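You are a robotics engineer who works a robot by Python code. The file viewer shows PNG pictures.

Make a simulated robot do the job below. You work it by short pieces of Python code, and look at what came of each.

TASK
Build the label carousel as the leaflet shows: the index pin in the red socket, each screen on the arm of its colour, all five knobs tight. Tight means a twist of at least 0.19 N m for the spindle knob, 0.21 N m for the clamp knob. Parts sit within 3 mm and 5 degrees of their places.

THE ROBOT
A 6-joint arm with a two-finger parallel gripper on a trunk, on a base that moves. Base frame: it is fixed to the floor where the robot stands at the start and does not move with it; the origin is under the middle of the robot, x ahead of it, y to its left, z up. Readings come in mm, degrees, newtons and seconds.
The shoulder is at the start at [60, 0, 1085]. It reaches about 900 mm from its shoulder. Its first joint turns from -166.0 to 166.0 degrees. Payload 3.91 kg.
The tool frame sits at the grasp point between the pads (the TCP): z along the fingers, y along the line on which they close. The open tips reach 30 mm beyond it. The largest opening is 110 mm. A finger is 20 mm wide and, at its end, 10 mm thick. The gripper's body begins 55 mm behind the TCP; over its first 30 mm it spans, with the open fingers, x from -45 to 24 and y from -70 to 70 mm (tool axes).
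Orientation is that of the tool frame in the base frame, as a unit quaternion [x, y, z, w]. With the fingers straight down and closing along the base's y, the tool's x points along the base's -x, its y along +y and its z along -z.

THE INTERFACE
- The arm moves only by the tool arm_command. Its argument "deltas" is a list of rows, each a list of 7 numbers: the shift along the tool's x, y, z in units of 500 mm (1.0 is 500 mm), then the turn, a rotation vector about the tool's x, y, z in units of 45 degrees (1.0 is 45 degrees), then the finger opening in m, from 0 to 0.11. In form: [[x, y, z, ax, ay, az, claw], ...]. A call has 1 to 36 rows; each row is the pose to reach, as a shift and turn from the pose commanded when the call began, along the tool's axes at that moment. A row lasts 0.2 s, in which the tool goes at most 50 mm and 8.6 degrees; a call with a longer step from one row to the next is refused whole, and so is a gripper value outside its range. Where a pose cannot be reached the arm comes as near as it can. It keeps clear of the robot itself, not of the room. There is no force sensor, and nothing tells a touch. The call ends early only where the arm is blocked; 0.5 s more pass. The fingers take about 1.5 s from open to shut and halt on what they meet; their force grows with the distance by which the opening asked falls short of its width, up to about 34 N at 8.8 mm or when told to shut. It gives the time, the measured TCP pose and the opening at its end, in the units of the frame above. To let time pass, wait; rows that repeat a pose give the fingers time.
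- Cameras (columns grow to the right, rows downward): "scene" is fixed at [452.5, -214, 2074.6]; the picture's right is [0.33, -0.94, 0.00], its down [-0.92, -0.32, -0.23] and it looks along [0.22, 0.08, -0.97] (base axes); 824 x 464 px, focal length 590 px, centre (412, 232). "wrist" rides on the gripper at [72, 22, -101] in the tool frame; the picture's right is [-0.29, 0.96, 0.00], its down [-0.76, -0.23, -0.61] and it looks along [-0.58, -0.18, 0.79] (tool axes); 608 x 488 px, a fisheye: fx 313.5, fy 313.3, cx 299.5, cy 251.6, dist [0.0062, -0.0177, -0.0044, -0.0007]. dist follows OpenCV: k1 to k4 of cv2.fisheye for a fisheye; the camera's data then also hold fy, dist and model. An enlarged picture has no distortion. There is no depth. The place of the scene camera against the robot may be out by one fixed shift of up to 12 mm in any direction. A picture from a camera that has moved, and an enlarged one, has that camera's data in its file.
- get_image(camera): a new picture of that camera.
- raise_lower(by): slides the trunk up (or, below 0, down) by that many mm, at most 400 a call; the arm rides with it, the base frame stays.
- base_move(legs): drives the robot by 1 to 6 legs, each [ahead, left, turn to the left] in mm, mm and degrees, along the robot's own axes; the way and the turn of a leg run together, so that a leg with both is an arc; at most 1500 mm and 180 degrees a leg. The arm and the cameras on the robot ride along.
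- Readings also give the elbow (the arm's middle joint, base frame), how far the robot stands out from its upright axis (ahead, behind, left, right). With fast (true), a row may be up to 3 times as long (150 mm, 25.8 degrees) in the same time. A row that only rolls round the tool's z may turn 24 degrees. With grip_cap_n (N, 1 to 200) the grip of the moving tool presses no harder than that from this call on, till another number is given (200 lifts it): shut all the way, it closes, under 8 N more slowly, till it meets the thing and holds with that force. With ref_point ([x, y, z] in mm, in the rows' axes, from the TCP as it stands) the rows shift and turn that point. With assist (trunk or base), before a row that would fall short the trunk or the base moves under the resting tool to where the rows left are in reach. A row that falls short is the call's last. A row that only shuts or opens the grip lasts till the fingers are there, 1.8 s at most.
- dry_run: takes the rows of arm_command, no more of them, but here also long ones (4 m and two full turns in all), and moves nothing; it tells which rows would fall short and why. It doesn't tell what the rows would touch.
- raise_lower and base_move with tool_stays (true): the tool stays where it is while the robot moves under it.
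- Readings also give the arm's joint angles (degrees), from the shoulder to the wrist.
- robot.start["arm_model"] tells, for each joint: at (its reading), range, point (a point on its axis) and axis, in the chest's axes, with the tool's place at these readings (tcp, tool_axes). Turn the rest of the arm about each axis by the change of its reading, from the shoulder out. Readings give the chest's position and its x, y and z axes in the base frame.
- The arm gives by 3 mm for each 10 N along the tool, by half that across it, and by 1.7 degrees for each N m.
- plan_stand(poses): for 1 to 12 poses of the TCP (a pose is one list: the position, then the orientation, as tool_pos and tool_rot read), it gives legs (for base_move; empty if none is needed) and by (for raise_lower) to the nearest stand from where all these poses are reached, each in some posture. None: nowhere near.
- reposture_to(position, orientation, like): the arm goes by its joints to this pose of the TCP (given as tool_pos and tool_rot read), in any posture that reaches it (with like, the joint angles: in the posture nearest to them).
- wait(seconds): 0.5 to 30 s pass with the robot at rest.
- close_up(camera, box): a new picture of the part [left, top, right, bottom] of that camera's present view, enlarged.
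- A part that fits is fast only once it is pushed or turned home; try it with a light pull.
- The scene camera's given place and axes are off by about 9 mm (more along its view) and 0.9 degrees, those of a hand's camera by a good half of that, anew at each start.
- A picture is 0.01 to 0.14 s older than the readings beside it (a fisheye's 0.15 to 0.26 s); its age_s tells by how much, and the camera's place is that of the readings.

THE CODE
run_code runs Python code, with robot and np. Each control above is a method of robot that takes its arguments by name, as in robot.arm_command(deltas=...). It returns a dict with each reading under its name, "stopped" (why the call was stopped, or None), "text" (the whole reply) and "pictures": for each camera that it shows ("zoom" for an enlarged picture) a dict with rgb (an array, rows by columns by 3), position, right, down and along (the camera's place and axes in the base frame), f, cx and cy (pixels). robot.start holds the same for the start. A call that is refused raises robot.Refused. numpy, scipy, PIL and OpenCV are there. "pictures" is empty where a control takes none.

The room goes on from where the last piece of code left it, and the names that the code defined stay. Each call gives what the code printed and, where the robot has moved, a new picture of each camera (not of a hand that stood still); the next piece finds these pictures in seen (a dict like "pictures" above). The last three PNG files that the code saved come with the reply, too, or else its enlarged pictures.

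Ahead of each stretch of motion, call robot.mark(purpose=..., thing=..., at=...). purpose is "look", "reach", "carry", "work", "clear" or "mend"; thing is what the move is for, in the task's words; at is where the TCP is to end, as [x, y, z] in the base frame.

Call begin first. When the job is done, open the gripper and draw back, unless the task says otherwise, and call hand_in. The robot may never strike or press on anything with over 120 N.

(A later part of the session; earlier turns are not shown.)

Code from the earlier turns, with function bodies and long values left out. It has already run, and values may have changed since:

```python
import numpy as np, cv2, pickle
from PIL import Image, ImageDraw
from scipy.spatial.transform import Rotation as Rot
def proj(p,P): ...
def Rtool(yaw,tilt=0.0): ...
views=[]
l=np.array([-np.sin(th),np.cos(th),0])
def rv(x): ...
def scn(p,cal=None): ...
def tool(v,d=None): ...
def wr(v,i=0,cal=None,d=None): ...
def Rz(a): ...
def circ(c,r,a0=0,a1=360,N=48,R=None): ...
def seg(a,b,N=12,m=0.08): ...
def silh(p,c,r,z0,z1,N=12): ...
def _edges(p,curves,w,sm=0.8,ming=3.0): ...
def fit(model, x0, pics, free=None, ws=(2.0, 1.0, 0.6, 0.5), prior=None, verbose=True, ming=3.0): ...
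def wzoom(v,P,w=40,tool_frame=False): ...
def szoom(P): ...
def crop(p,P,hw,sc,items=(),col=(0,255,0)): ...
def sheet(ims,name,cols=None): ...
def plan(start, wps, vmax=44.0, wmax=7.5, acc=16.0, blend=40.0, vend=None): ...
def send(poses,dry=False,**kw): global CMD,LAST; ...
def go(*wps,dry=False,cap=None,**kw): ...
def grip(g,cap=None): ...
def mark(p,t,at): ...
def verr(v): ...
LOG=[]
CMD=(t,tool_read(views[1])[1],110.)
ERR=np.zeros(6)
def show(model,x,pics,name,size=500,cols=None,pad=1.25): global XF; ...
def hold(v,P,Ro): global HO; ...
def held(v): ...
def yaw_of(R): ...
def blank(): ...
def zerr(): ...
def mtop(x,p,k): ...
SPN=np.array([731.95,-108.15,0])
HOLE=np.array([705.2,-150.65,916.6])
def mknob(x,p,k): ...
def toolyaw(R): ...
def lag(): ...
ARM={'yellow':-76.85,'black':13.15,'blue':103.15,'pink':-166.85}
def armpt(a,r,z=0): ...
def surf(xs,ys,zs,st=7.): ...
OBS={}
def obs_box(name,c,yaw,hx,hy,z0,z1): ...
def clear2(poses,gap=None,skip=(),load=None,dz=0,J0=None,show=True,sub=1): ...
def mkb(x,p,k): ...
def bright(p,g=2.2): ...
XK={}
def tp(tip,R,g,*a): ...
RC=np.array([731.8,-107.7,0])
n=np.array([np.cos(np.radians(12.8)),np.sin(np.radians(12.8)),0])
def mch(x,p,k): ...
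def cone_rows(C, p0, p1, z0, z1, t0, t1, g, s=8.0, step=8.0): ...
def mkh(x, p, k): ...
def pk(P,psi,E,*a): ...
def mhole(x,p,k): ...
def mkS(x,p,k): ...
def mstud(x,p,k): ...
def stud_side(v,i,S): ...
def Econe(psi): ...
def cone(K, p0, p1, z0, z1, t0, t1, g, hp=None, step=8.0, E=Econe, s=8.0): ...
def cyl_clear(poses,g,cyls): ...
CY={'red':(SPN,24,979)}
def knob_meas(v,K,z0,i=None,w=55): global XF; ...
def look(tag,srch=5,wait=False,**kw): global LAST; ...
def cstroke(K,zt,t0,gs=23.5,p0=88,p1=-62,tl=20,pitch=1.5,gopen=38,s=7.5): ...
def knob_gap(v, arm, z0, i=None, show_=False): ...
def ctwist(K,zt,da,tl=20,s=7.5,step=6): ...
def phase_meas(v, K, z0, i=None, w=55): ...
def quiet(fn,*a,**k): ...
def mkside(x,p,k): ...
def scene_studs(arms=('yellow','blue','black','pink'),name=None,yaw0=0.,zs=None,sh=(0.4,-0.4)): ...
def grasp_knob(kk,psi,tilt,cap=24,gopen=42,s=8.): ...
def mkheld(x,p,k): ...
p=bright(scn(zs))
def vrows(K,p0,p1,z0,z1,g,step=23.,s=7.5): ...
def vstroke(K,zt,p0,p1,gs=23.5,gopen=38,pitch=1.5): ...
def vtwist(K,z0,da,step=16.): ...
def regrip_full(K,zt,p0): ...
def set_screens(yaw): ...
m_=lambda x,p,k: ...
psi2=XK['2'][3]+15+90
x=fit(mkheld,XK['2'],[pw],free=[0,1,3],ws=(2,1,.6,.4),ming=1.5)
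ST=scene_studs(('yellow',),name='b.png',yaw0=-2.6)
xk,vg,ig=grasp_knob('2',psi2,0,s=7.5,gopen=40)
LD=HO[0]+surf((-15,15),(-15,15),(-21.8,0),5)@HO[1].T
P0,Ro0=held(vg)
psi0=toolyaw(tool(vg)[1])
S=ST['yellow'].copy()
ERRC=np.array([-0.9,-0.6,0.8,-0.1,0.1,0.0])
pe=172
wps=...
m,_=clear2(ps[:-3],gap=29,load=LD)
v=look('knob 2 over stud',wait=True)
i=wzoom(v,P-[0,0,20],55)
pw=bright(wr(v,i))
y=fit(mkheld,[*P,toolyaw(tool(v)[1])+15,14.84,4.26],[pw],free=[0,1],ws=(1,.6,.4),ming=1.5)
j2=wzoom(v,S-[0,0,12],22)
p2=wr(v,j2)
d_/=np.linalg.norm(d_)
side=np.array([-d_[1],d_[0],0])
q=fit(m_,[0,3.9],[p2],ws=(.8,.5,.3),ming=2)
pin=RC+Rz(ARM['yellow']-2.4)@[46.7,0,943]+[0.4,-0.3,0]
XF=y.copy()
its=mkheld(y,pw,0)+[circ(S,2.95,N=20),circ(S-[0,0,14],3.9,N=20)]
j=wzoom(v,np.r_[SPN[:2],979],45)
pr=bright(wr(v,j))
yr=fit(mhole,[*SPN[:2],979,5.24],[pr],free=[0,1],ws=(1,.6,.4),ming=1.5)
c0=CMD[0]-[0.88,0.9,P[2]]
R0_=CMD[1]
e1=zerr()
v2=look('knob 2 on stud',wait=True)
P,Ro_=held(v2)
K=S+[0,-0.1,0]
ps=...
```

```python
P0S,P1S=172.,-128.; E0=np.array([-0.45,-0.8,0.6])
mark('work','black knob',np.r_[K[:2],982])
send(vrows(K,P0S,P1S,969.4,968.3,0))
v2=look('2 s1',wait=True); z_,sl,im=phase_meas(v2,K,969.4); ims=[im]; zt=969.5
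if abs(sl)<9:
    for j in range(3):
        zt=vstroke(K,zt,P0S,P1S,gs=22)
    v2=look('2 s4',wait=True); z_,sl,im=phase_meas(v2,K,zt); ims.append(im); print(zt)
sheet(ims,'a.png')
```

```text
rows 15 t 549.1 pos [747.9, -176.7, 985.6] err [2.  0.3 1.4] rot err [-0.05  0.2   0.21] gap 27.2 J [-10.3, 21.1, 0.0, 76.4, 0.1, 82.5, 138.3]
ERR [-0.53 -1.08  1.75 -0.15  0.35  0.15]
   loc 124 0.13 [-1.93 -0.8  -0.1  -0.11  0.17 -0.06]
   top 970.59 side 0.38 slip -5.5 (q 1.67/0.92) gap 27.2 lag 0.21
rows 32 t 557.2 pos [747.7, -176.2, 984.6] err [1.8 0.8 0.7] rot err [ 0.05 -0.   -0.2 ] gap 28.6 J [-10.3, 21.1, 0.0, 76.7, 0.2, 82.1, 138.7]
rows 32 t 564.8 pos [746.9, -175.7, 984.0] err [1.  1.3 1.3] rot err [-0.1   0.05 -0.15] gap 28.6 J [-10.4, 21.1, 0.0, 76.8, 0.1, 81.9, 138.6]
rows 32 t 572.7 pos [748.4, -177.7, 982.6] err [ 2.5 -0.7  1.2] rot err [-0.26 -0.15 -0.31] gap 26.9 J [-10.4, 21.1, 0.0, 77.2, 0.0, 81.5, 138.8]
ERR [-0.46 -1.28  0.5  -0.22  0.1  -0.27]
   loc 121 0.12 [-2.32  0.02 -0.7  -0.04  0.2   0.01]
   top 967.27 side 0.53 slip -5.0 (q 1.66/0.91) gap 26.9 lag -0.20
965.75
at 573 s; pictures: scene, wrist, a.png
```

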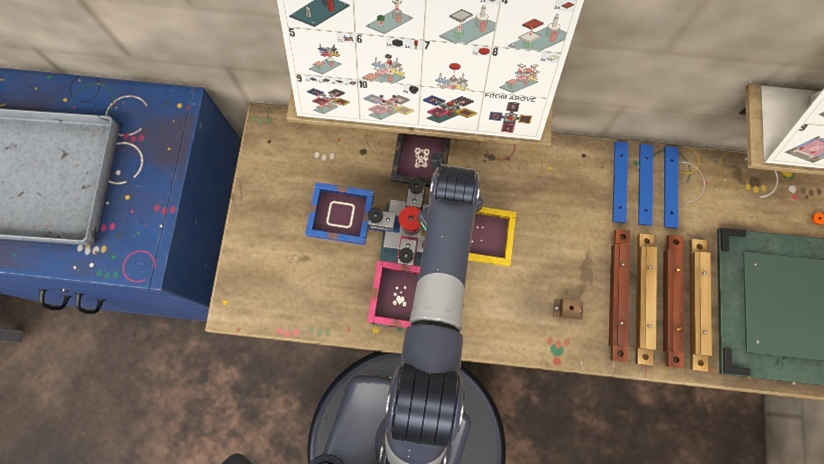

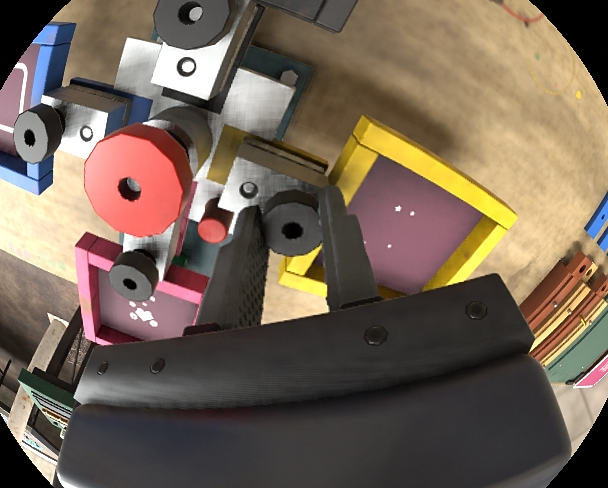

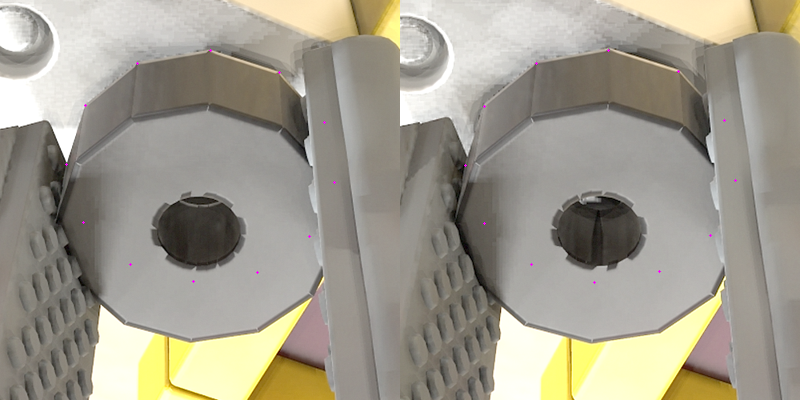

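```python
zt=966.3; P0S=175.
ps=regrip_full(K,zt,P0S); send(ps+vrows(K,P0S,P0S-255,zt,zt-1.05,0),grip_cap_n=200); zt-=1.05
v2=look('2 t',wait=True); z_,sl,im=phase_meas(v2,K,zt); ims=[im]
for j in range(2):
    if sl>9.5 or lag()>0.5: break
    zt=vtwist(K,zt,(28,20)[j]); v2=look('2 t',wait=True); z_,sl,im=phase_meas(v2,K,zt); ims.append(im)
sheet(ims,'a.png'); print(toolyaw(CMD[1]))
```

```text
rows 30 t 580.4 pos [746.9, -178.0, 982.6] err [ 1.  -1.   1.5] rot err [-0.03  0.14  0.3 ] gap 28.7 J [-10.4, 21.3, 0.0, 77.0, 0.0, 81.9, 90.3]
ERR [-0.91 -1.51  0.69 -0.22  0.22  0.16]
   loc 101 0.2 [-1.86 -1.03 -0.98 -0.04 -0.03  0.06]
   top 966.39 side -0.41 slip -9.0 (q 1.52/0.80) gap 28.7 lag 0.14
rows 3 t 582.0 pos [747.3, -176.8, 982.4] err [1.4 0.2 1.4] rot err [ 0.09  0.19 -0.39] gap 28.1 J [-10.3, 21.3, 0.0, 77.0, 0.2, 81.8, 118.8]
ERR [-0.42 -1.09  0.47 -0.11  0.3  -0.28]
   loc 115 0.17 [-1.98 -0.87 -1.32 -0.05  0.12 -0.13]
   top 966.03 side 0.26 slip 14.5 (q 1.46/0.88) gap 28.1 lag -0.23
-107.99993174062595
at 582 s; pictures: scene, wrist, a.png
```

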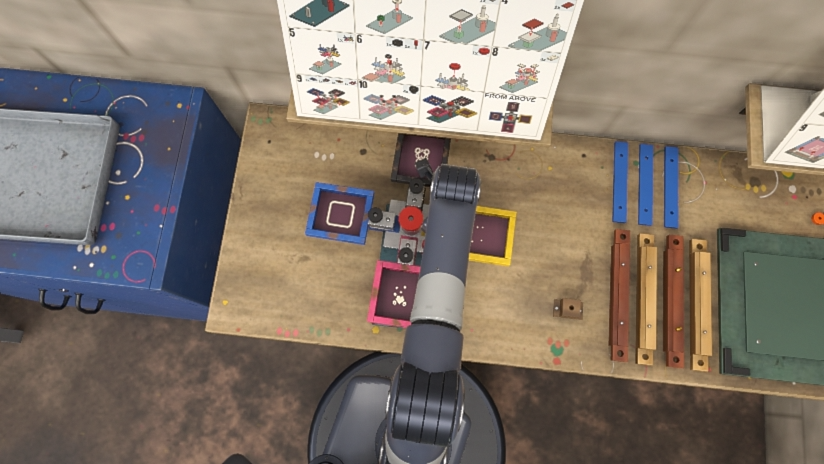

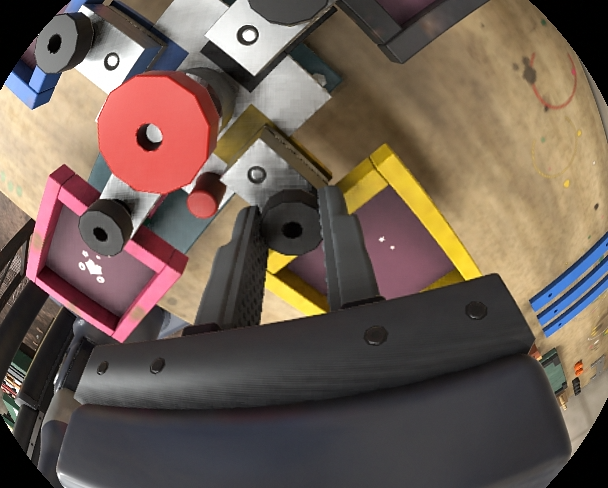

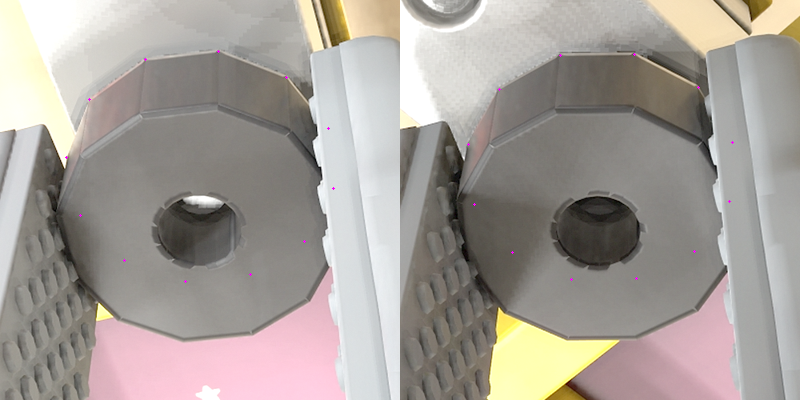

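```python
zt=vtwist(K,zt,19,step=8); v2=look('2 t',wait=True); z_,sl,im=phase_meas(v2,K,zt); ims.append(im); sheet(ims,'a.png')
```

```text
rows 4 t 583.5 pos [745.9, -178.9, 981.3] err [ 0.  -1.9  0.3] rot err [0.1  0.41 1.26] gap 26.8 J [-10.3, 21.4, 0.0, 76.9, 0.2, 82.0, 136.1]
ERR [-1.26 -1.53  0.72 -0.11  0.67  1.1 ]
   loc 121 0.12 [-0.91 -0.3   0.2  -0.12  0.13  0.03]
   top 967.03 side -0.01 slip -6.0 (q 1.62/0.94) gap 26.8 lag 1.00
at 584 s; pictures: scene, wrist, a.png
```

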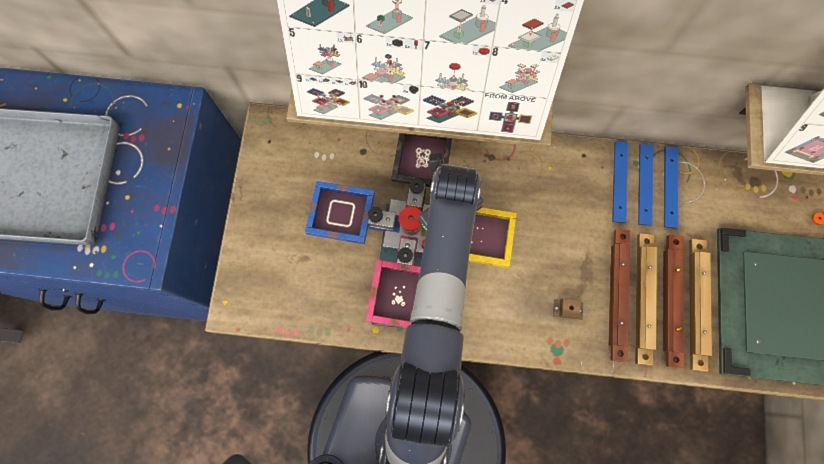

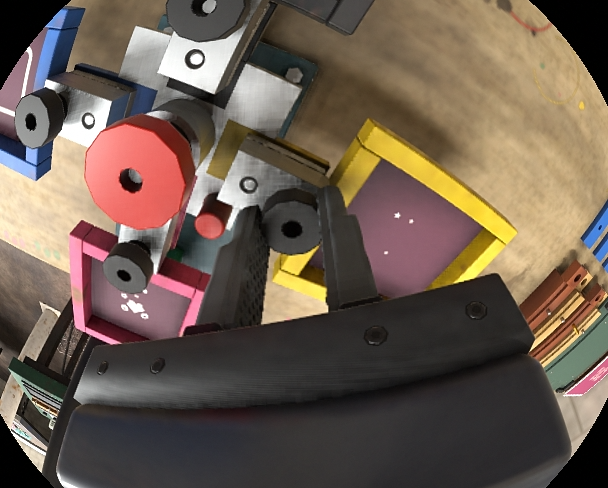

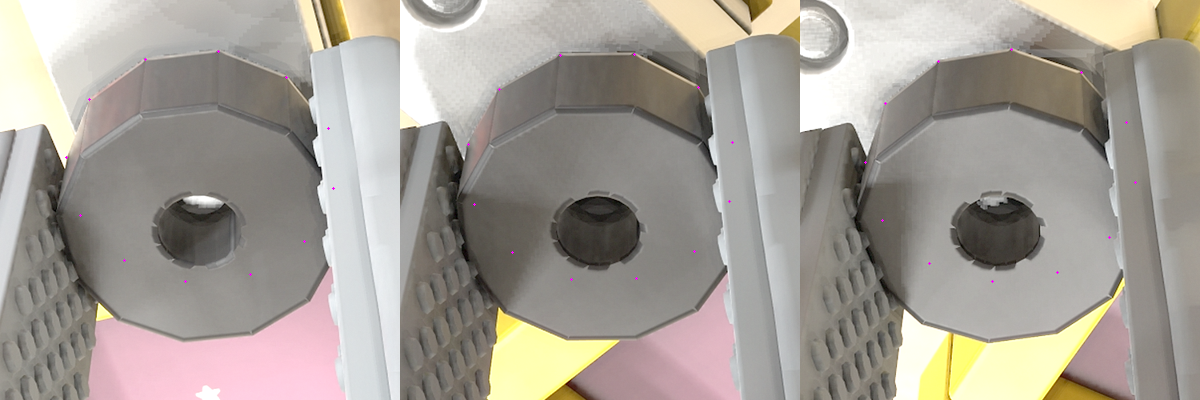

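```python
def screen_meas(a,yaw0,ztop=941.0,img=None):
    ya=ARM[a]+yaw0; c=RC+Rz(ya)@[146,0,ztop]; p=scn(szoom(c)); p=bright(p) if a=='black' else p
    L0=-58; L1={'black':20}.get(a,58)
    def m(x,p,k):
        T_=lambda u,w: np.r_[x[:2],ztop]+Rz(x[2])@[u,w,0]
        lo,hi=(L0,L1)
        if a=='yellow' and OCC: lo=5
        cs=[seg(T_(lo,s*x[3]),T_(hi,s*x[3]),24) for s in(1,-1)]
        cs+=[seg(T_(x[4],-50),T_(x[4],50),20)] if a!='black' else [seg(T_(-x[4],20*s),T_(-x[4],52*s),10) for s in(1,-1)]
        return cs
    x=fit(m,[c[0],c[1],ya,55,61.6],[p],free=[0,1,2,3],ws=(3,2,1,.6,.4),verbose=False,ming=3)
    e=Rz(ARM[a]).T@(np.r_[x[:2],0]-armpt(a,146)); print(a,'radial %.1f tangential %.1f yaw %.2f halfwidth %.1f'%(e[0],e[1],x[2]-ARM[a],x[3]))
    if img is not None: img.append(crop(p,c,230,1.0,m(x,p,0),(0,255,0)))
    return x
OCC=True; ims=[]
for a in ('blue','black','pink','yellow'): screen_meas(a,-3,img=ims)
sheet(ims,'a.png')
def knobs_scene(arms,yaw0,img=None):
    p=bright(scn(szoom(armpt('black',0,960)))); out={}
    for a in arms:
        c=RC+Rz(ARM[a]+yaw0)@[70.5,0,965.7]; best=None
        for ph in(0,10,20):
            x=fit(mkb,[*c,ph,14.84,4.3],[p],free=[0,1,3],ws=(2,1,.6,.4),verbose=False,ming=1.5)
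            Q,Nn,G=_edges(p,mkb(x,p,0),2,ming=1.5); sc=np.mean(abs(((proj(p,np.concatenate(mkb(x,p,0)))-Q)*Nn).sum(1)))
            if best is None or sc<best[0]: best=(sc,x)
        x=best[1]; e=Rz(ARM[a]).T@(x[:3]-armpt(a,70.5,965.7)); out[a]=x; print(' knob',a,'radial %.2f tangential %.2f = %.2f deg'%(e[0],e[1],np.degrees(e[1]/70.5)),round(best[0],2))
        if img is not None: img.append(crop(p,x[:3],60,3,mkb(x,p,0),(255,0,255)))
    return out
ims=[]; ks=knobs_scene(('blue','black','pink'),-2.6,ims); sheet(ims,'b.png')
```

```text
blue radial 1296622.8 tangential -67939.0 yaw -38.30 halfwidth 131.3
black radial 0.3 tangential -8.1 yaw -3.09 halfwidth 54.5
pink radial -0.7 tangential -4.7 yaw -3.11 halfwidth 56.7
yellow radial 27528.1 tangential -1450.3 yaw -3.01 halfwidth 55.0
 knob blue radial -0.68 tangential -4.43 = -3.60 deg 0.41
 knob black radial 0.65 tangential -4.33 = -3.52 deg 0.74
 knob pink radial -0.91 tangential -2.79 = -2.27 deg 0.6
at 584 s; pictures: a.png, b.png
```

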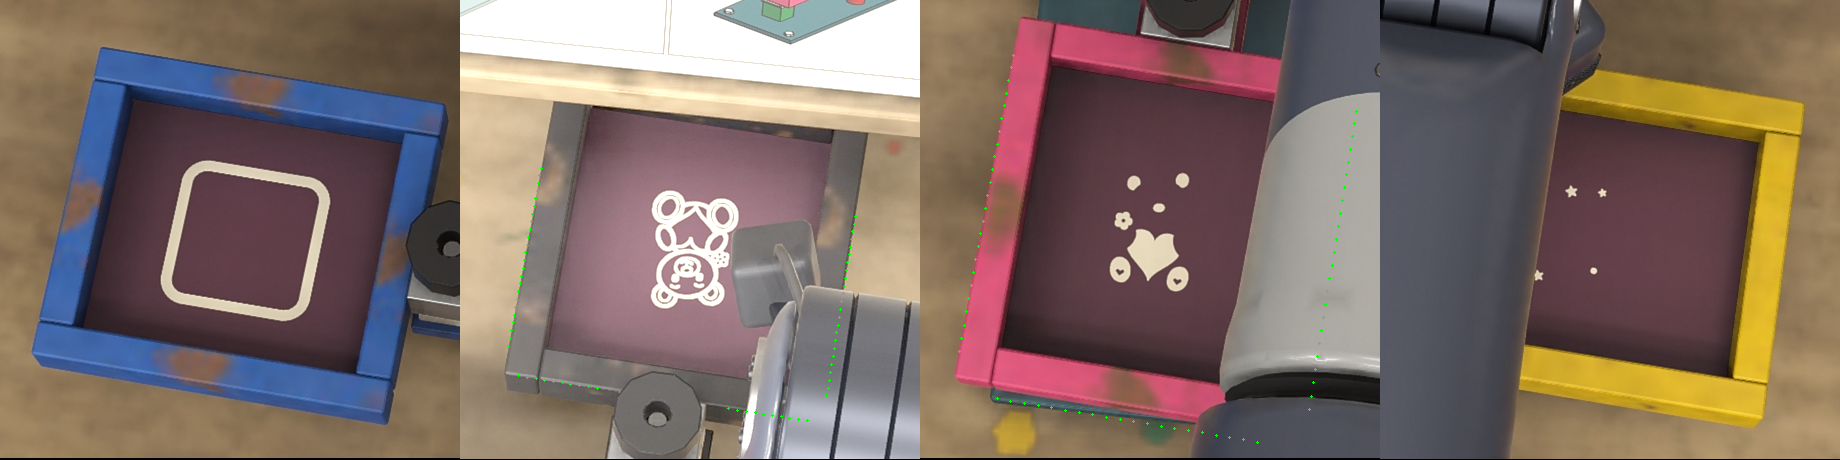

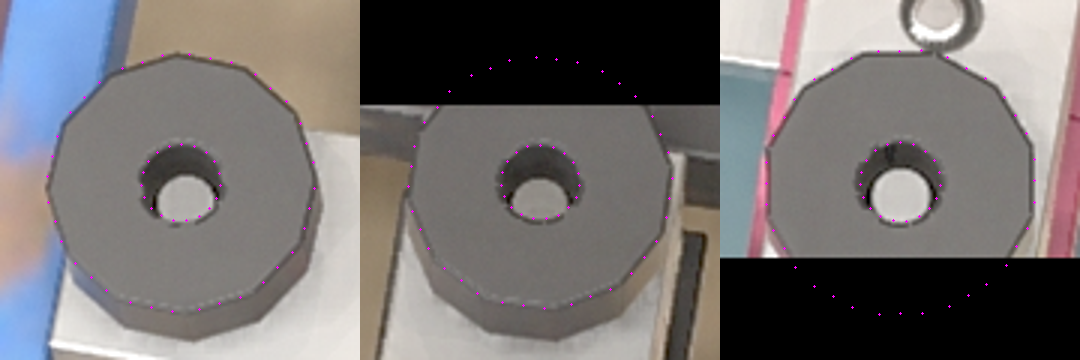

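```python
tgt=CMD[0]+[2.9,0.75,0.4]
mark('work','rotor',tgt)
ps=plan(CMD,[(CMD[0]+[0.2,0.05,0.3],Rz(1.1)@CMD[1],0,3),(tgt,Rz(3.9)@CMD[1],0,4)],blend=1,wmax=2,vmax=10)
send(ps,grip_cap_n=9)
v2=look('rotor centred',wait=True); z_,sl,im=phase_meas(v2,armpt('yellow',70.5)+[.5,-.5,0],965.7)
ims=[im]; ks=knobs_scene(('blue','black','pink'),0,ims); sheet(ims,'b.png')
```

```text
rows 6 t 585.9 pos [750.7, -176.6, 981.8] err [ 1.9 -0.3  0.4] rot err [0.04 0.25 0.07] gap 27.2 J [-10.3, 21.7, 0.0, 76.4, 0.2, 82.0, 133.5]
ERR [-0.62 -1.28  0.25 -0.13  0.38  0.09]
   loc 115 0.16 [-2.24 -0.82 -0.29 -0.06  0.13 -0.04]
   top 966.43 side 0.40 slip -6.0 (q 1.60/0.97) gap 27.2 lag 0.07
 knob blue radial -0.58 tangential -0.48 = -0.39 deg 0.45
 knob black radial 0.72 tangential -0.39 = -0.32 deg 0.52
 knob pink radial -0.79 tangential 1.06 = 0.86 deg 0.54
at 586 s; pictures: scene, wrist, b.png
```

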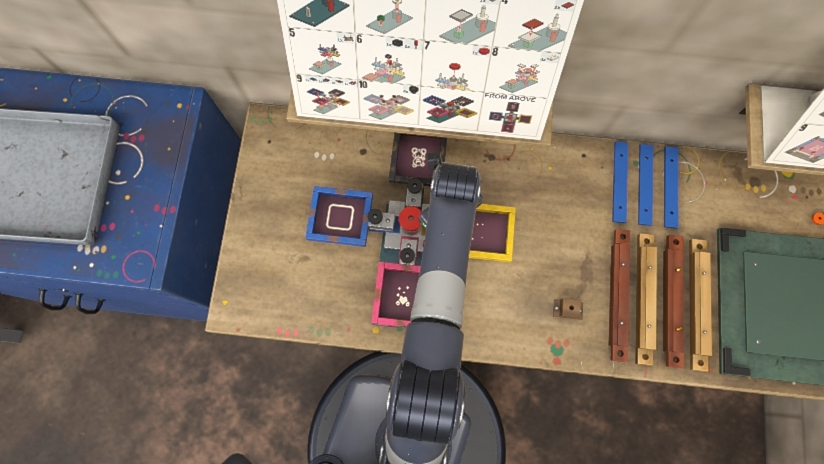

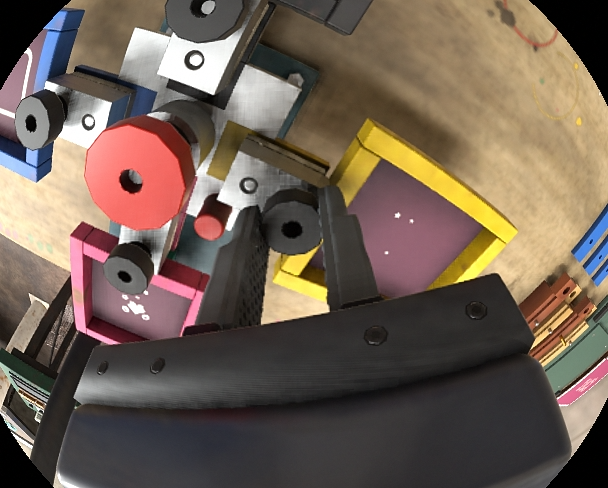

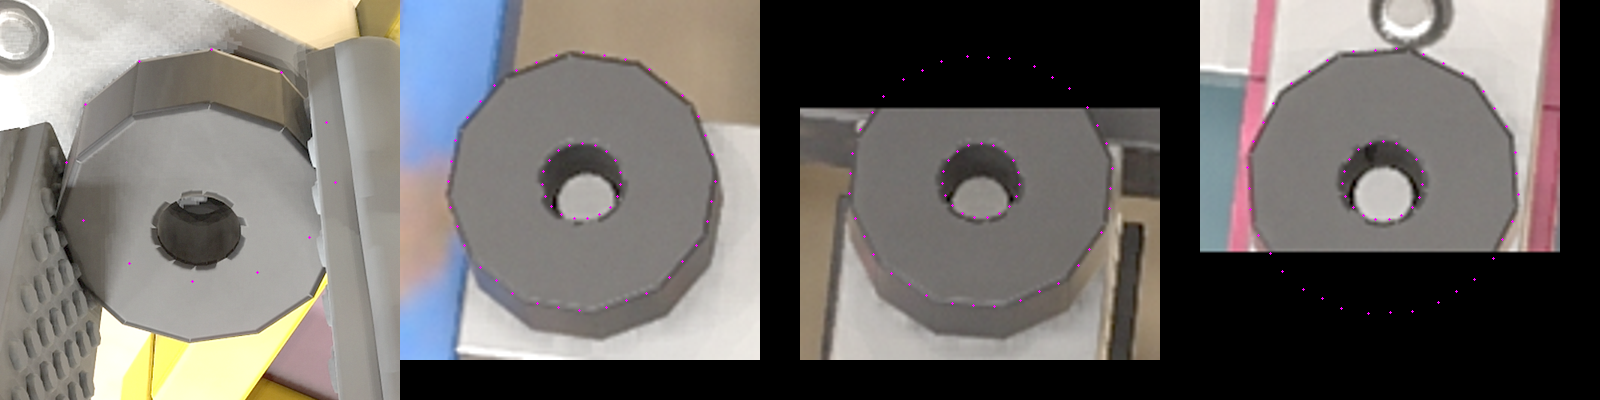

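```python
idx=[j for j,q in enumerate(views) if np.hypot(*(np.array(q['cmd'][0][:2])-SPN[:2]))<6 and 985<q['cmd'][0][2]<1010]
for j in idx:
    q=views[j]; e=verr(q); r_=q['rd']
    print(j,q['tag'],'t',r_['clock'],'psi %.1f'%toolyaw(q['cmd'][1]),'gap',r_['finger_gap'],'cam err',e.round(2),'read lag %.2f'%Rot.from_matrix(Rot.from_quat(r_['tool_rot']).as_matrix()@q['cmd'][1].T).as_rotvec(degrees=True)[2])
print()
for c,r_ in LOG:
    if np.hypot(*(np.array(c[0][:2])-SPN[:2]))<6 and 985<c[0][2]<1010:
        print('t',r_['clock'],'psi %.1f'%toolyaw(c[1]),'z %.1f'%c[0][2],'cmd gap',round(float(c[2]),1),'gap',r_['finger_gap'],'lag %.2f'%Rot.from_matrix(Rot.from_quat(r_['tool_rot']).as_matrix()@c[1].T).as_rotvec(degrees=True)[2])
p=scn(szoom(armpt('black',0,960))); yk2=fit(mknob,[*SPN[:2],979,0,23.8,5.24],[p],free=[0,1,3],ws=(1,.6,.3),ming=2)
```

```text
Traceback (most recent call last):
  File "code192", line 1, in <module>
    idx=[j for j,q in enumerate(views) if np.hypot(*(np.array(q['cmd'][0][:2])-SPN[:2]))<6 and 985<q['cmd'][0][2]<1010]
                                                              ~^^^^^^^
KeyError: 'cmd'
at 586 s; pictures: none, as the robot has not moved
```

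```python
idx=[j for j,q in enumerate(views) if 'cmd' in q and np.hypot(*(np.array(q['cmd'][0][:2])-SPN[:2]))<6 and 985<q['cmd'][0][2]<1010]
for j in idx:
    q=views[j]; e=verr(q); r_=q['rd']
    print(j,q['tag'],'t',r_['clock'],'psi %.1f'%toolyaw(q['cmd'][1]),'gap',r_['finger_gap'],'cam err',e.round(2),'read lag %.2f'%Rot.from_matrix(Rot.from_quat(r_['tool_rot']).as_matrix()@q['cmd'][1].T).as_rotvec(degrees=True)[2])
print()
for c,r_ in LOG:
    if np.hypot(*(np.array(c[0][:2])-SPN[:2]))<6 and 985<c[0][2]<1010:
        print('t',r_['clock'],'psi %.1f'%toolyaw(c[1]),'z %.1f'%c[0][2],'cmd gap',round(float(c[2]),1),'gap',r_['finger_gap'],'lag %.2f'%Rot.from_matrix(Rot.from_quat(r_['tool_rot']).as_matrix()@c[1].T).as_rotvec(degrees=True)[2])
p=scn(szoom(armpt('black',0,960))); yk2=fit(mknob,[*SPN[:2],979,0,23.8,5.24],[p],free=[0,1,3],ws=(1,.6,.3),ming=2)
```

```text
10 washer over spindle t 21.1 psi 13.4 gap 47.0 cam err [ 0.7  -2.61 -0.36 -0.17  0.25  0.01] read lag 0.07
34 black washer over spindle 2 t 85.3 psi 13.0 gap 30.6 cam err [ 0.62 -1.63  0.1   0.07 -0.08 -0.08] read lag -0.10
35 black washer 3 t 85.8 psi 13.0 gap 30.6 cam err [-0.03 -1.38  1.54  0.06 -0.06 -0.07] read lag -0.10
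48 red knob on tip t 113.6 psi 164.6 gap 46.0 cam err [-1.44 -1.74  0.56 -0.16  0.3  -0.15] read lag -0.19
49 red knob on tip 2 t 114.2 psi 164.6 gap 46.1 cam err [-1.38 -1.84  3.47 -0.04  0.36 -0.14] read lag -0.19
50 red knob on tip 2b t 114.2 psi 164.6 gap 46.1 cam err [-1.38 -1.85  3.47 -0.04  0.36 -0.14] read lag -0.19
51 red knob on tip 2c t 114.7 psi 164.6 gap 45.9 cam err [-1.91 -2.13  1.13 -0.24  0.44 -0.14] read lag -0.19
52 red knob on tip 3 t 115.9 psi 164.6 gap 45.8 cam err [-2.16 -2.41  4.7  -0.12  0.13 -0.11] read lag -0.19
53 red knob turned 1 t 119.9 psi -105.4 gap 45.9 cam err [-1.86 -3.43  2.26 -0.49  0.28  0.1 ] read lag 0.16
54 red knob turned t 127.8 psi -105.4 gap 46.2 cam err [-1.6  -2.77 -0.11 -0.26  0.24 -0.07] read lag 0.00
55 red knob turned t 135.9 psi -105.4 gap 46.3 cam err [-1.59 -2.88  0.01 -0.42  0.32 -0.2 ] read lag -0.09
56 red knob turned t 143.8 psi -105.4 gap 46.2 cam err [-1.61 -2.95  0.03 -0.28  0.24 -0.2 ] read lag -0.09
57 red knob turned t 151.6 psi -105.4 gap 46.2 cam err [-1.65 -2.81  0.18 -0.41  0.12 -0.44] read lag -0.41
58 red knob turned t 161.9 psi -105.4 gap 46.0 cam err [-1.44 -2.49 -0.04 -0.32  0.37 -0.08] read lag -0.09
59 red knob test t 163.5 psi -113.4 gap 46.7 cam err [-1.19 -1.99  0.01 -0.32  0.28  0.28] read lag 0.28
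60 red knob tight t 165.3 psi -120.4 gap 47.0 cam err [-1.41 -2.32  0.08 -0.29  0.13  0.37] read lag 0.44

t 21.1 psi 13.4 z 991.2 cmd gap 0.0 gap 47.0 lag 0.07
t 85.3 psi 13.0 z 987.1 cmd gap 0.0 gap 30.6 lag -0.10
t 85.8 psi 13.0 z 985.4 cmd gap 0.0 gap 30.6 lag -0.10
t 113.6 psi 164.6 z 1005.9 cmd gap 0.0 gap 46.0 lag -0.19
t 114.2 psi 164.6 z 999.9 cmd gap 0.0 gap 46.1 lag -0.19
t 115.4 psi 164.6 z 995.9 cmd gap 0.0 gap 46.1 lag -0.19
t 119.4 psi -105.4 z 996.6 cmd gap 0.0 gap 45.9 lag 0.16
t 127.3 psi -105.4 z 999.2 cmd gap 0.0 gap 46.2 lag 0.00
t 135.4 psi -105.4 z 998.2 cmd gap 0.0 gap 46.3 lag -0.09
t 143.3 psi -105.4 z 997.1 cmd gap 0.0 gap 46.2 lag -0.09
t 151.1 psi -105.4 z 995.9 cmd gap 0.0 gap 46.2 lag -0.41
t 158.6 psi -45.4 z 995.1 cmd gap 0.0 gap 46.3 lag 0.00
t 160.1 psi -75.4 z 995.0 cmd gap 0.0 gap 46.0 lag -0.18
t 161.4 psi -105.4 z 994.8 cmd gap 0.0 gap 46.0 lag -0.09
t 163.0 psi -113.4 z 994.8 cmd gap 0.0 gap 47.2 lag 0.28
t 164.8 psi -120.4 z 994.8 cmd gap 0.0 gap 47.6 lag 0.44
t 165.8 psi -120.4 z 994.8 cmd gap 58.0 gap 58.0 lag -0.07
fit [ 732.02 -108.11  979.     -0.38   23.8     5.24] med 0.058 n 67 sd [0.05 0.06 1.12]
at 586 s; pictures: 1629_zoom.png
```

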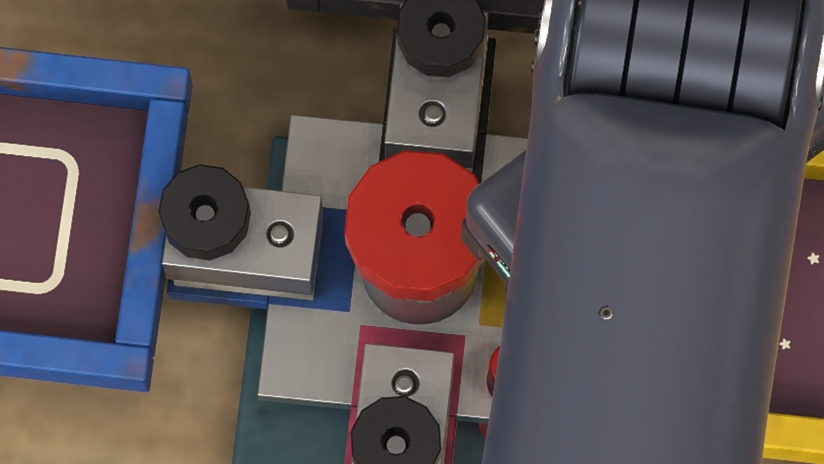

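```python
set_screens(0); Ky=armpt('yellow',70.5)+[.5,-.5,0]; obs_box('kn yellow',Ky,13,14,14,944,966); CY['yellow']=(Ky,15,966)
p_=toolyaw(CMD[1])
w1=(CMD[0]+[0,0,24],Rtool(p_+12),42); w2=tp([700,-215,1005],Rtool(p_+45),50); w3=tp([590,-345,1030],Rtool(-25),60)
ps=plan((CMD[0],CMD[1],40),[w1,w2,w3],wmax=8); print(len(ps))
m,_=clear2(ps[2:]); print(cyl_clear(ps,40,CY)); assert m>8
mark('clear','black knob',w3[0]); grip(40,cap=200); send(ps)
v=look('final',wait=True)
ims=[]; ks=knobs_scene(('blue','black','pink','yellow'),0,ims)
z1=robot.close_up(camera='scene',box=[295,125,530,335])['pictures']['zoom']; Image.fromarray(z1['rgb']).save('a.png')
zs=szoom(armpt('black',0,945)); Image.fromarray(zs['rgb']).resize((1648,928),Image.BICUBIC).save('b.png')
p=scn(zs); yp=fit(mtop,[HOLE[0],HOLE[1],940.6,8.4],[p],free=[0,1],ws=(2,1.2,.6,.3)); print('pin head',yp[:2]-np.array(HOLE)[:2])
i=wzoom(v,armpt('yellow',10,930),75); Image.fromarray(v['pics'][i]['rgb']).rotate(180).resize((1000,1000),Image.BICUBIC).save('c.png')
```

```text
15
{'fingers': (11.2, 'kn yellow', 0), 'camera/room': (17.7, '', 0)}
  Jmin [-10.  -4.   0.  74.   0.  86.   7.] Jmax [ 18.  20.   0.  91.   0.  93. 119.] step [ 4.  3.  0.  2.  0.  1. 12.]
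(5.1, 'fingers', 'yellow', 0)
rows 1 t 587.6 pos [750.6, -177.6, 981.2] err [ 1.8 -1.3 -0.2] rot err [-0.06  0.2   0.07] gap 40.3 J [-10.2, 21.7, 0.0, 76.4, 0.1, 82.1, 133.4]
rows 15 t 591.6 pos [590.7, -346.0, 1060.2] err [ 0.7 -1.   0.2] rot err [ 0.17 -0.27  0.18] gap 59.3 J [18.6, -3.9, 0.0, 90.6, 0.2, 93.1, 6.5]
ERR [ 0.96 -0.14 -0.21 -0.01 -0.23  0.12]
   loc 330 0.15 [-0.02  0.82 -0.58  0.04 -0.03  0.  ]
 knob blue radial -0.64 tangential -0.45 = -0.37 deg 0.42
 knob black radial 0.70 tangential -0.41 = -0.33 deg 0.65
 knob pink radial -0.74 tangential 1.13 = 0.92 deg 0.55
 knob yellow radial 0.89 tangential 1.24 = 1.01 deg 0.46
fit [ 705.83 -151.55  940.6     8.4 ] med 0.09 n 40 sd [0.07 0.11]
pin head [ 0.63 -0.9 ]
at 592 s; pictures: scene, wrist, a.png, b.png, c.png
```

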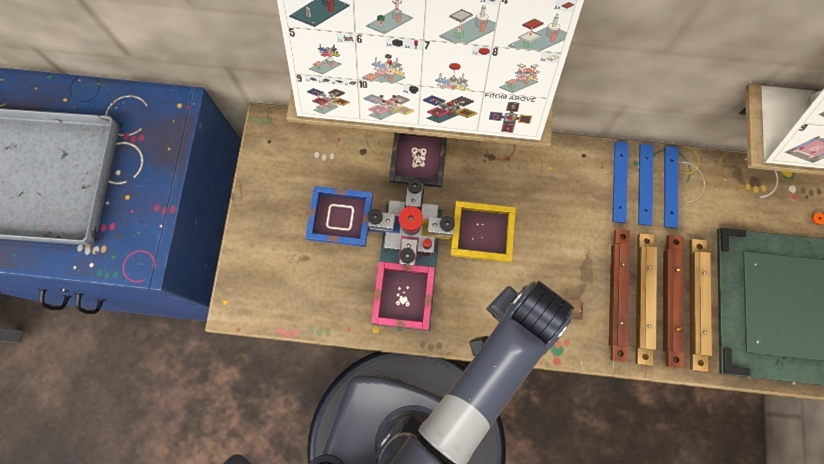

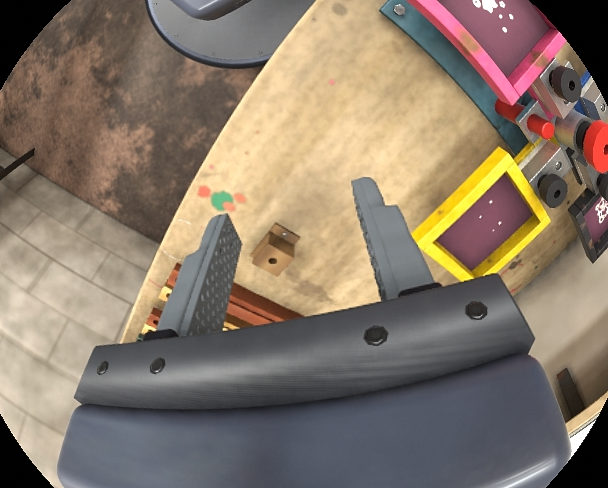

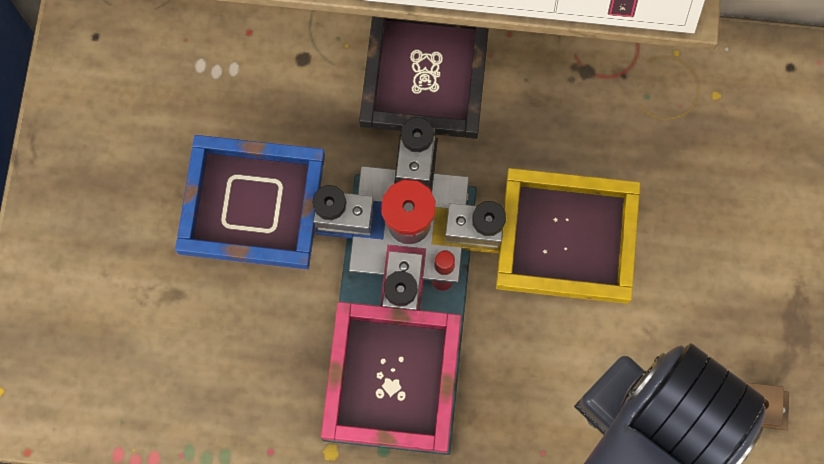

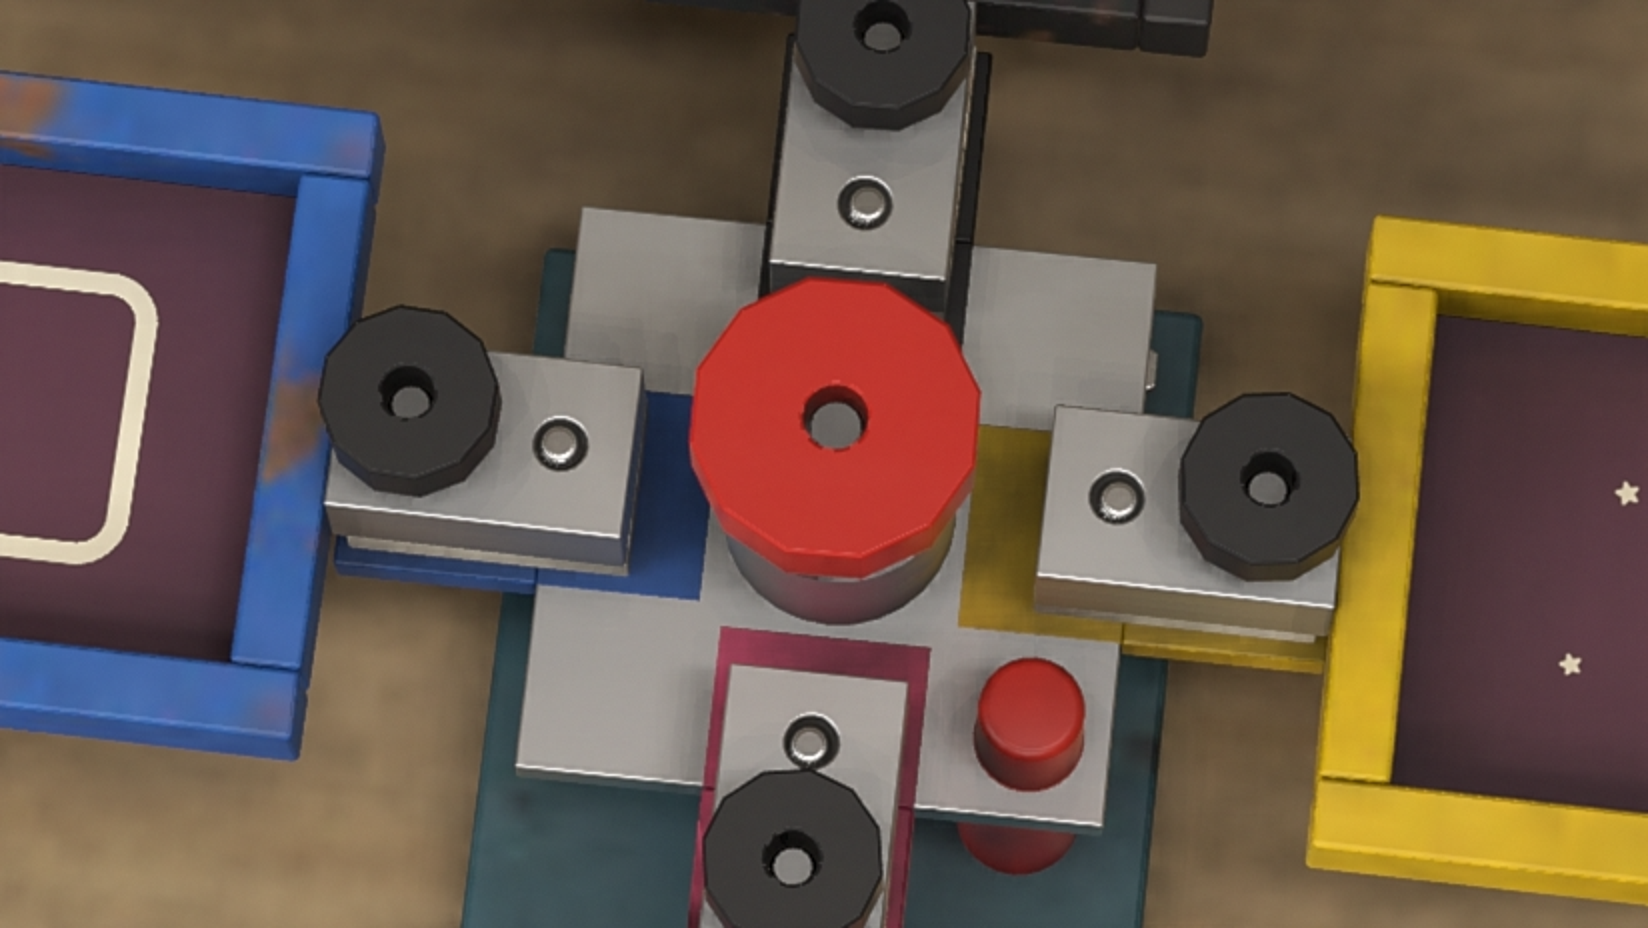

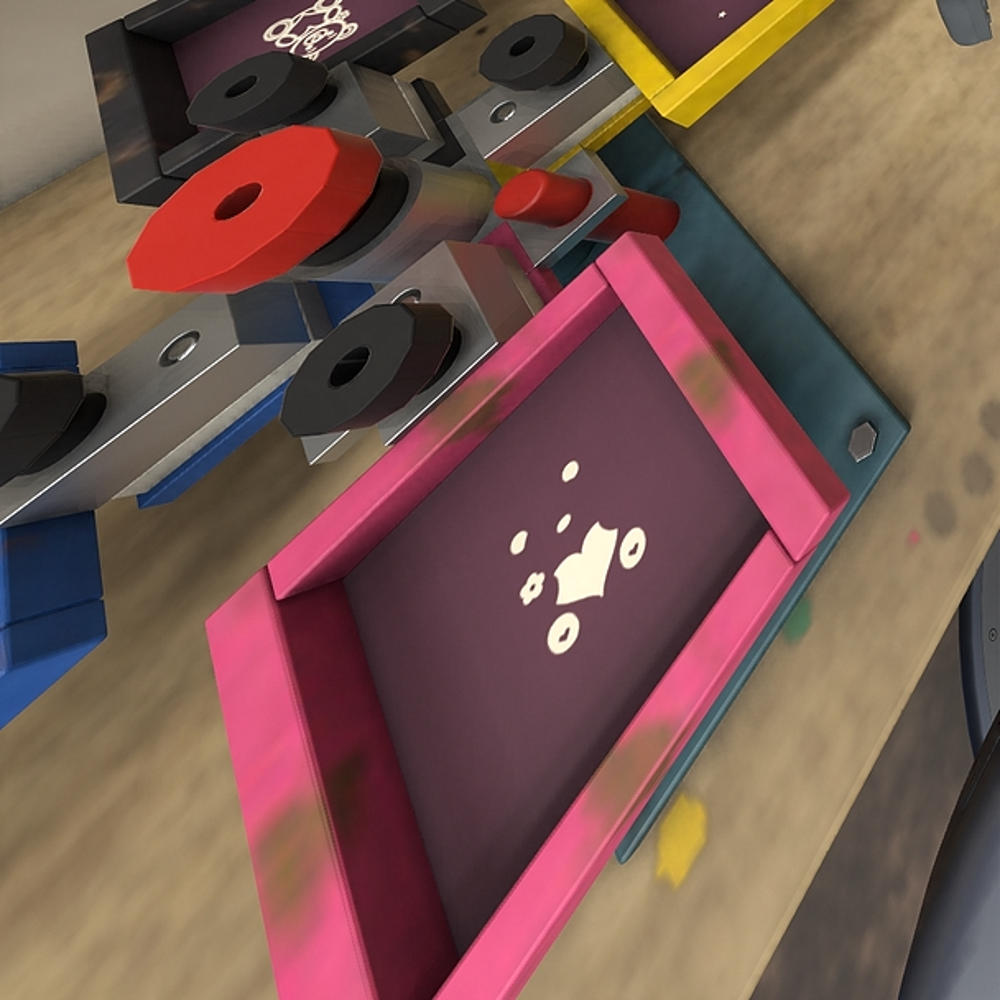

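```python
j=wzoom(v,np.r_[HOLE[:2],925],26); pw=wr(v,j)
def mpin(x,p,k):
    out=silh(p,x[:2],8.4,x[2]-16,x[2]-3) if k==1 else []
    a=np.degrees(np.arctan2(*(p['position']-x[:3])[1::-1]))
    return out+([circ(x[:3]-[0,0,0.6],8.1,a+110,a+250,20)] if k==1 else [circ(x[:3],8.4,N=40)])
xp=fit(mpin,[705.8,-151.5,940.6],[p,pw],ws=(1.5,1,.6,.4)); print('pin head',xp-[*HOLE[:2],940.6]); show(mpin,xp,[p,pw],'a.png',500,pad=2.4)
# pink and yellow frames: outer corners of the top face, scene and wrist views together
for a in ('pink','yellow'):
    c=armpt(a,146,941); ps_=scn(szoom(c)); jj=wzoom(v,c,95); pv=wr(v,jj)
    def mfr(x,p,k):
        R=Rz(x[3])@rv([x[5],x[4],0]); T_=lambda u,w: x[:3]+R@[u,w,0]; q=Rz(XF[3]).T@(p['position']-XF[:3]); L,Wd=x[6],x[7]; cs=[]
        for s in(1,-1):
            if s*q[1]<Wd or k==0: cs.append(seg(T_(-55,s*Wd),T_(55,s*Wd),16))
            if s*q[0]<L or k==0: cs.append(seg(T_(s*L,22),T_(s*L,50),6)); cs.append(seg(T_(s*L,-22),T_(s*L,-50),6))
        return cs
    def mfr2(x,p,k):
        R=Rz(x[3])@rv([x[5],x[4],0]); T_=lambda u,w: x[:3]+R@[u,w,0]; q=Rz(XF[3]).T@(p['position']-XF[:3]); cs=[]
        for s in(1,-1):
            if s*q[1]<55: cs.append(seg(T_(-55,s*x[7]),T_(55,s*x[7]),16))
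            else: cs.append(seg(T_(-45,s*(x[7]-x[8])),T_(45,s*(x[7]-x[8])),16))
            if s*q[0]<61: cs+=[seg(T_(s*x[6],22),T_(s*x[6],50),6),seg(T_(s*x[6],-22),T_(s*x[6],-50),6)]
            else: cs.append(seg(T_(s*(x[6]-x[8]),-38),T_(s*(x[6]-x[8]),38),12))
        return cs
    xf=fit(mfr2,[*c,ARM[a],0,0,61.6,55,11.5],[ps_,pv],ws=(2.5,1.5,1,.6,.4),prior=lambda x:np.array([x[6]-61.6,x[7]-55,x[8]-11.5])*0.3)
    print(a,'off',(Rz(ARM[a]).T@(xf[:3]-c)).round(1),'yaw',round(xf[3]-ARM[a],2),'droop/roll',xf[4:6].round(2)); show(mfr2,xf,[ps_,pv],{'pink':'b.png','yellow':'c.png'}[a],500,pad=1.15)
```

```text
fit [ 705.93 -151.57  940.18] med 0.099 n 72 sd [0.09 0.11 0.17]
pin head [ 0.73 -0.92 -0.42]
fit [ 591.35 -142.03  941.77 -166.78   -0.16    0.24   60.52   54.64   11.69] med 0.034 n 89 sd [0.15 0.06 0.21 0.06 0.13 0.21 0.19 0.04 0.17]
pink off [-1.4  1.5  0.8] yaw 0.07 droop/roll [-0.16  0.24]
fit [ 765.3  -250.37  941.5   -77.13   -0.11    0.28   61.41   54.26   11.68] med 0.03 n 89 sd [0.09 0.09 0.1  0.08 0.16 0.11 0.09 0.09 0.11]
yellow off [0.5 0.2 0.5] yaw -0.28 droop/roll [-0.11  0.28]
at 592 s; pictures: a.png, b.png, c.png
```

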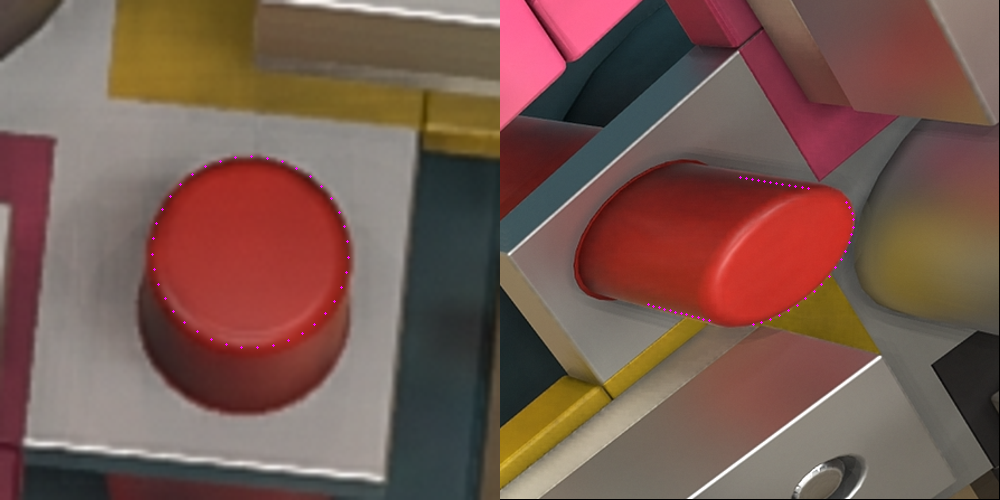

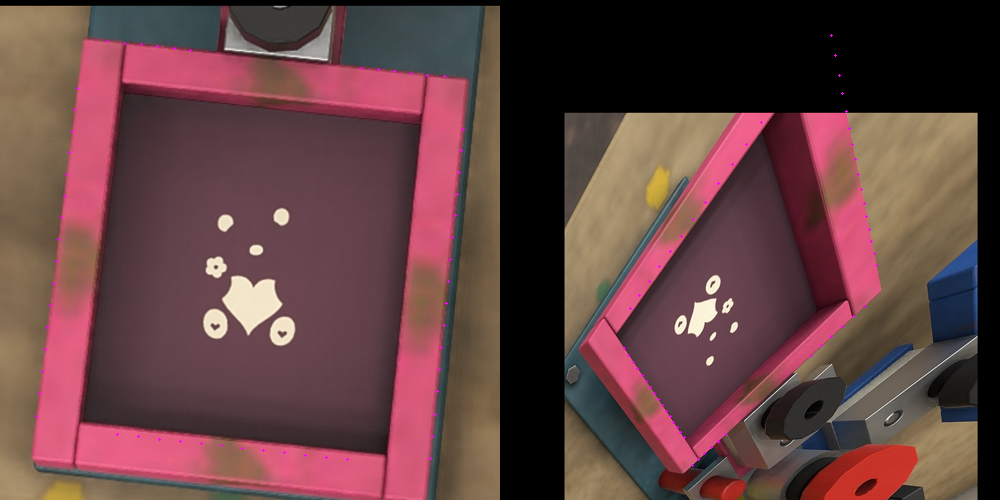

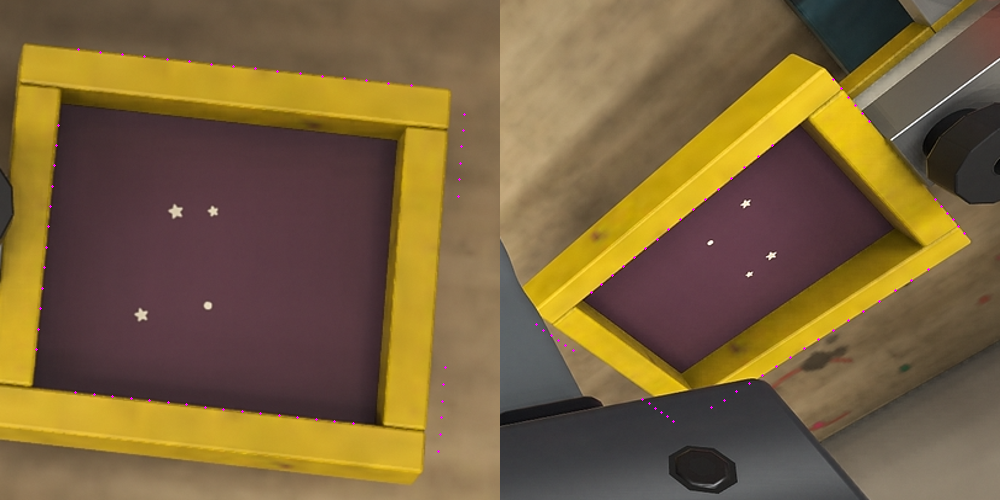

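Request:
hand_in()

```text
Handed in.
```

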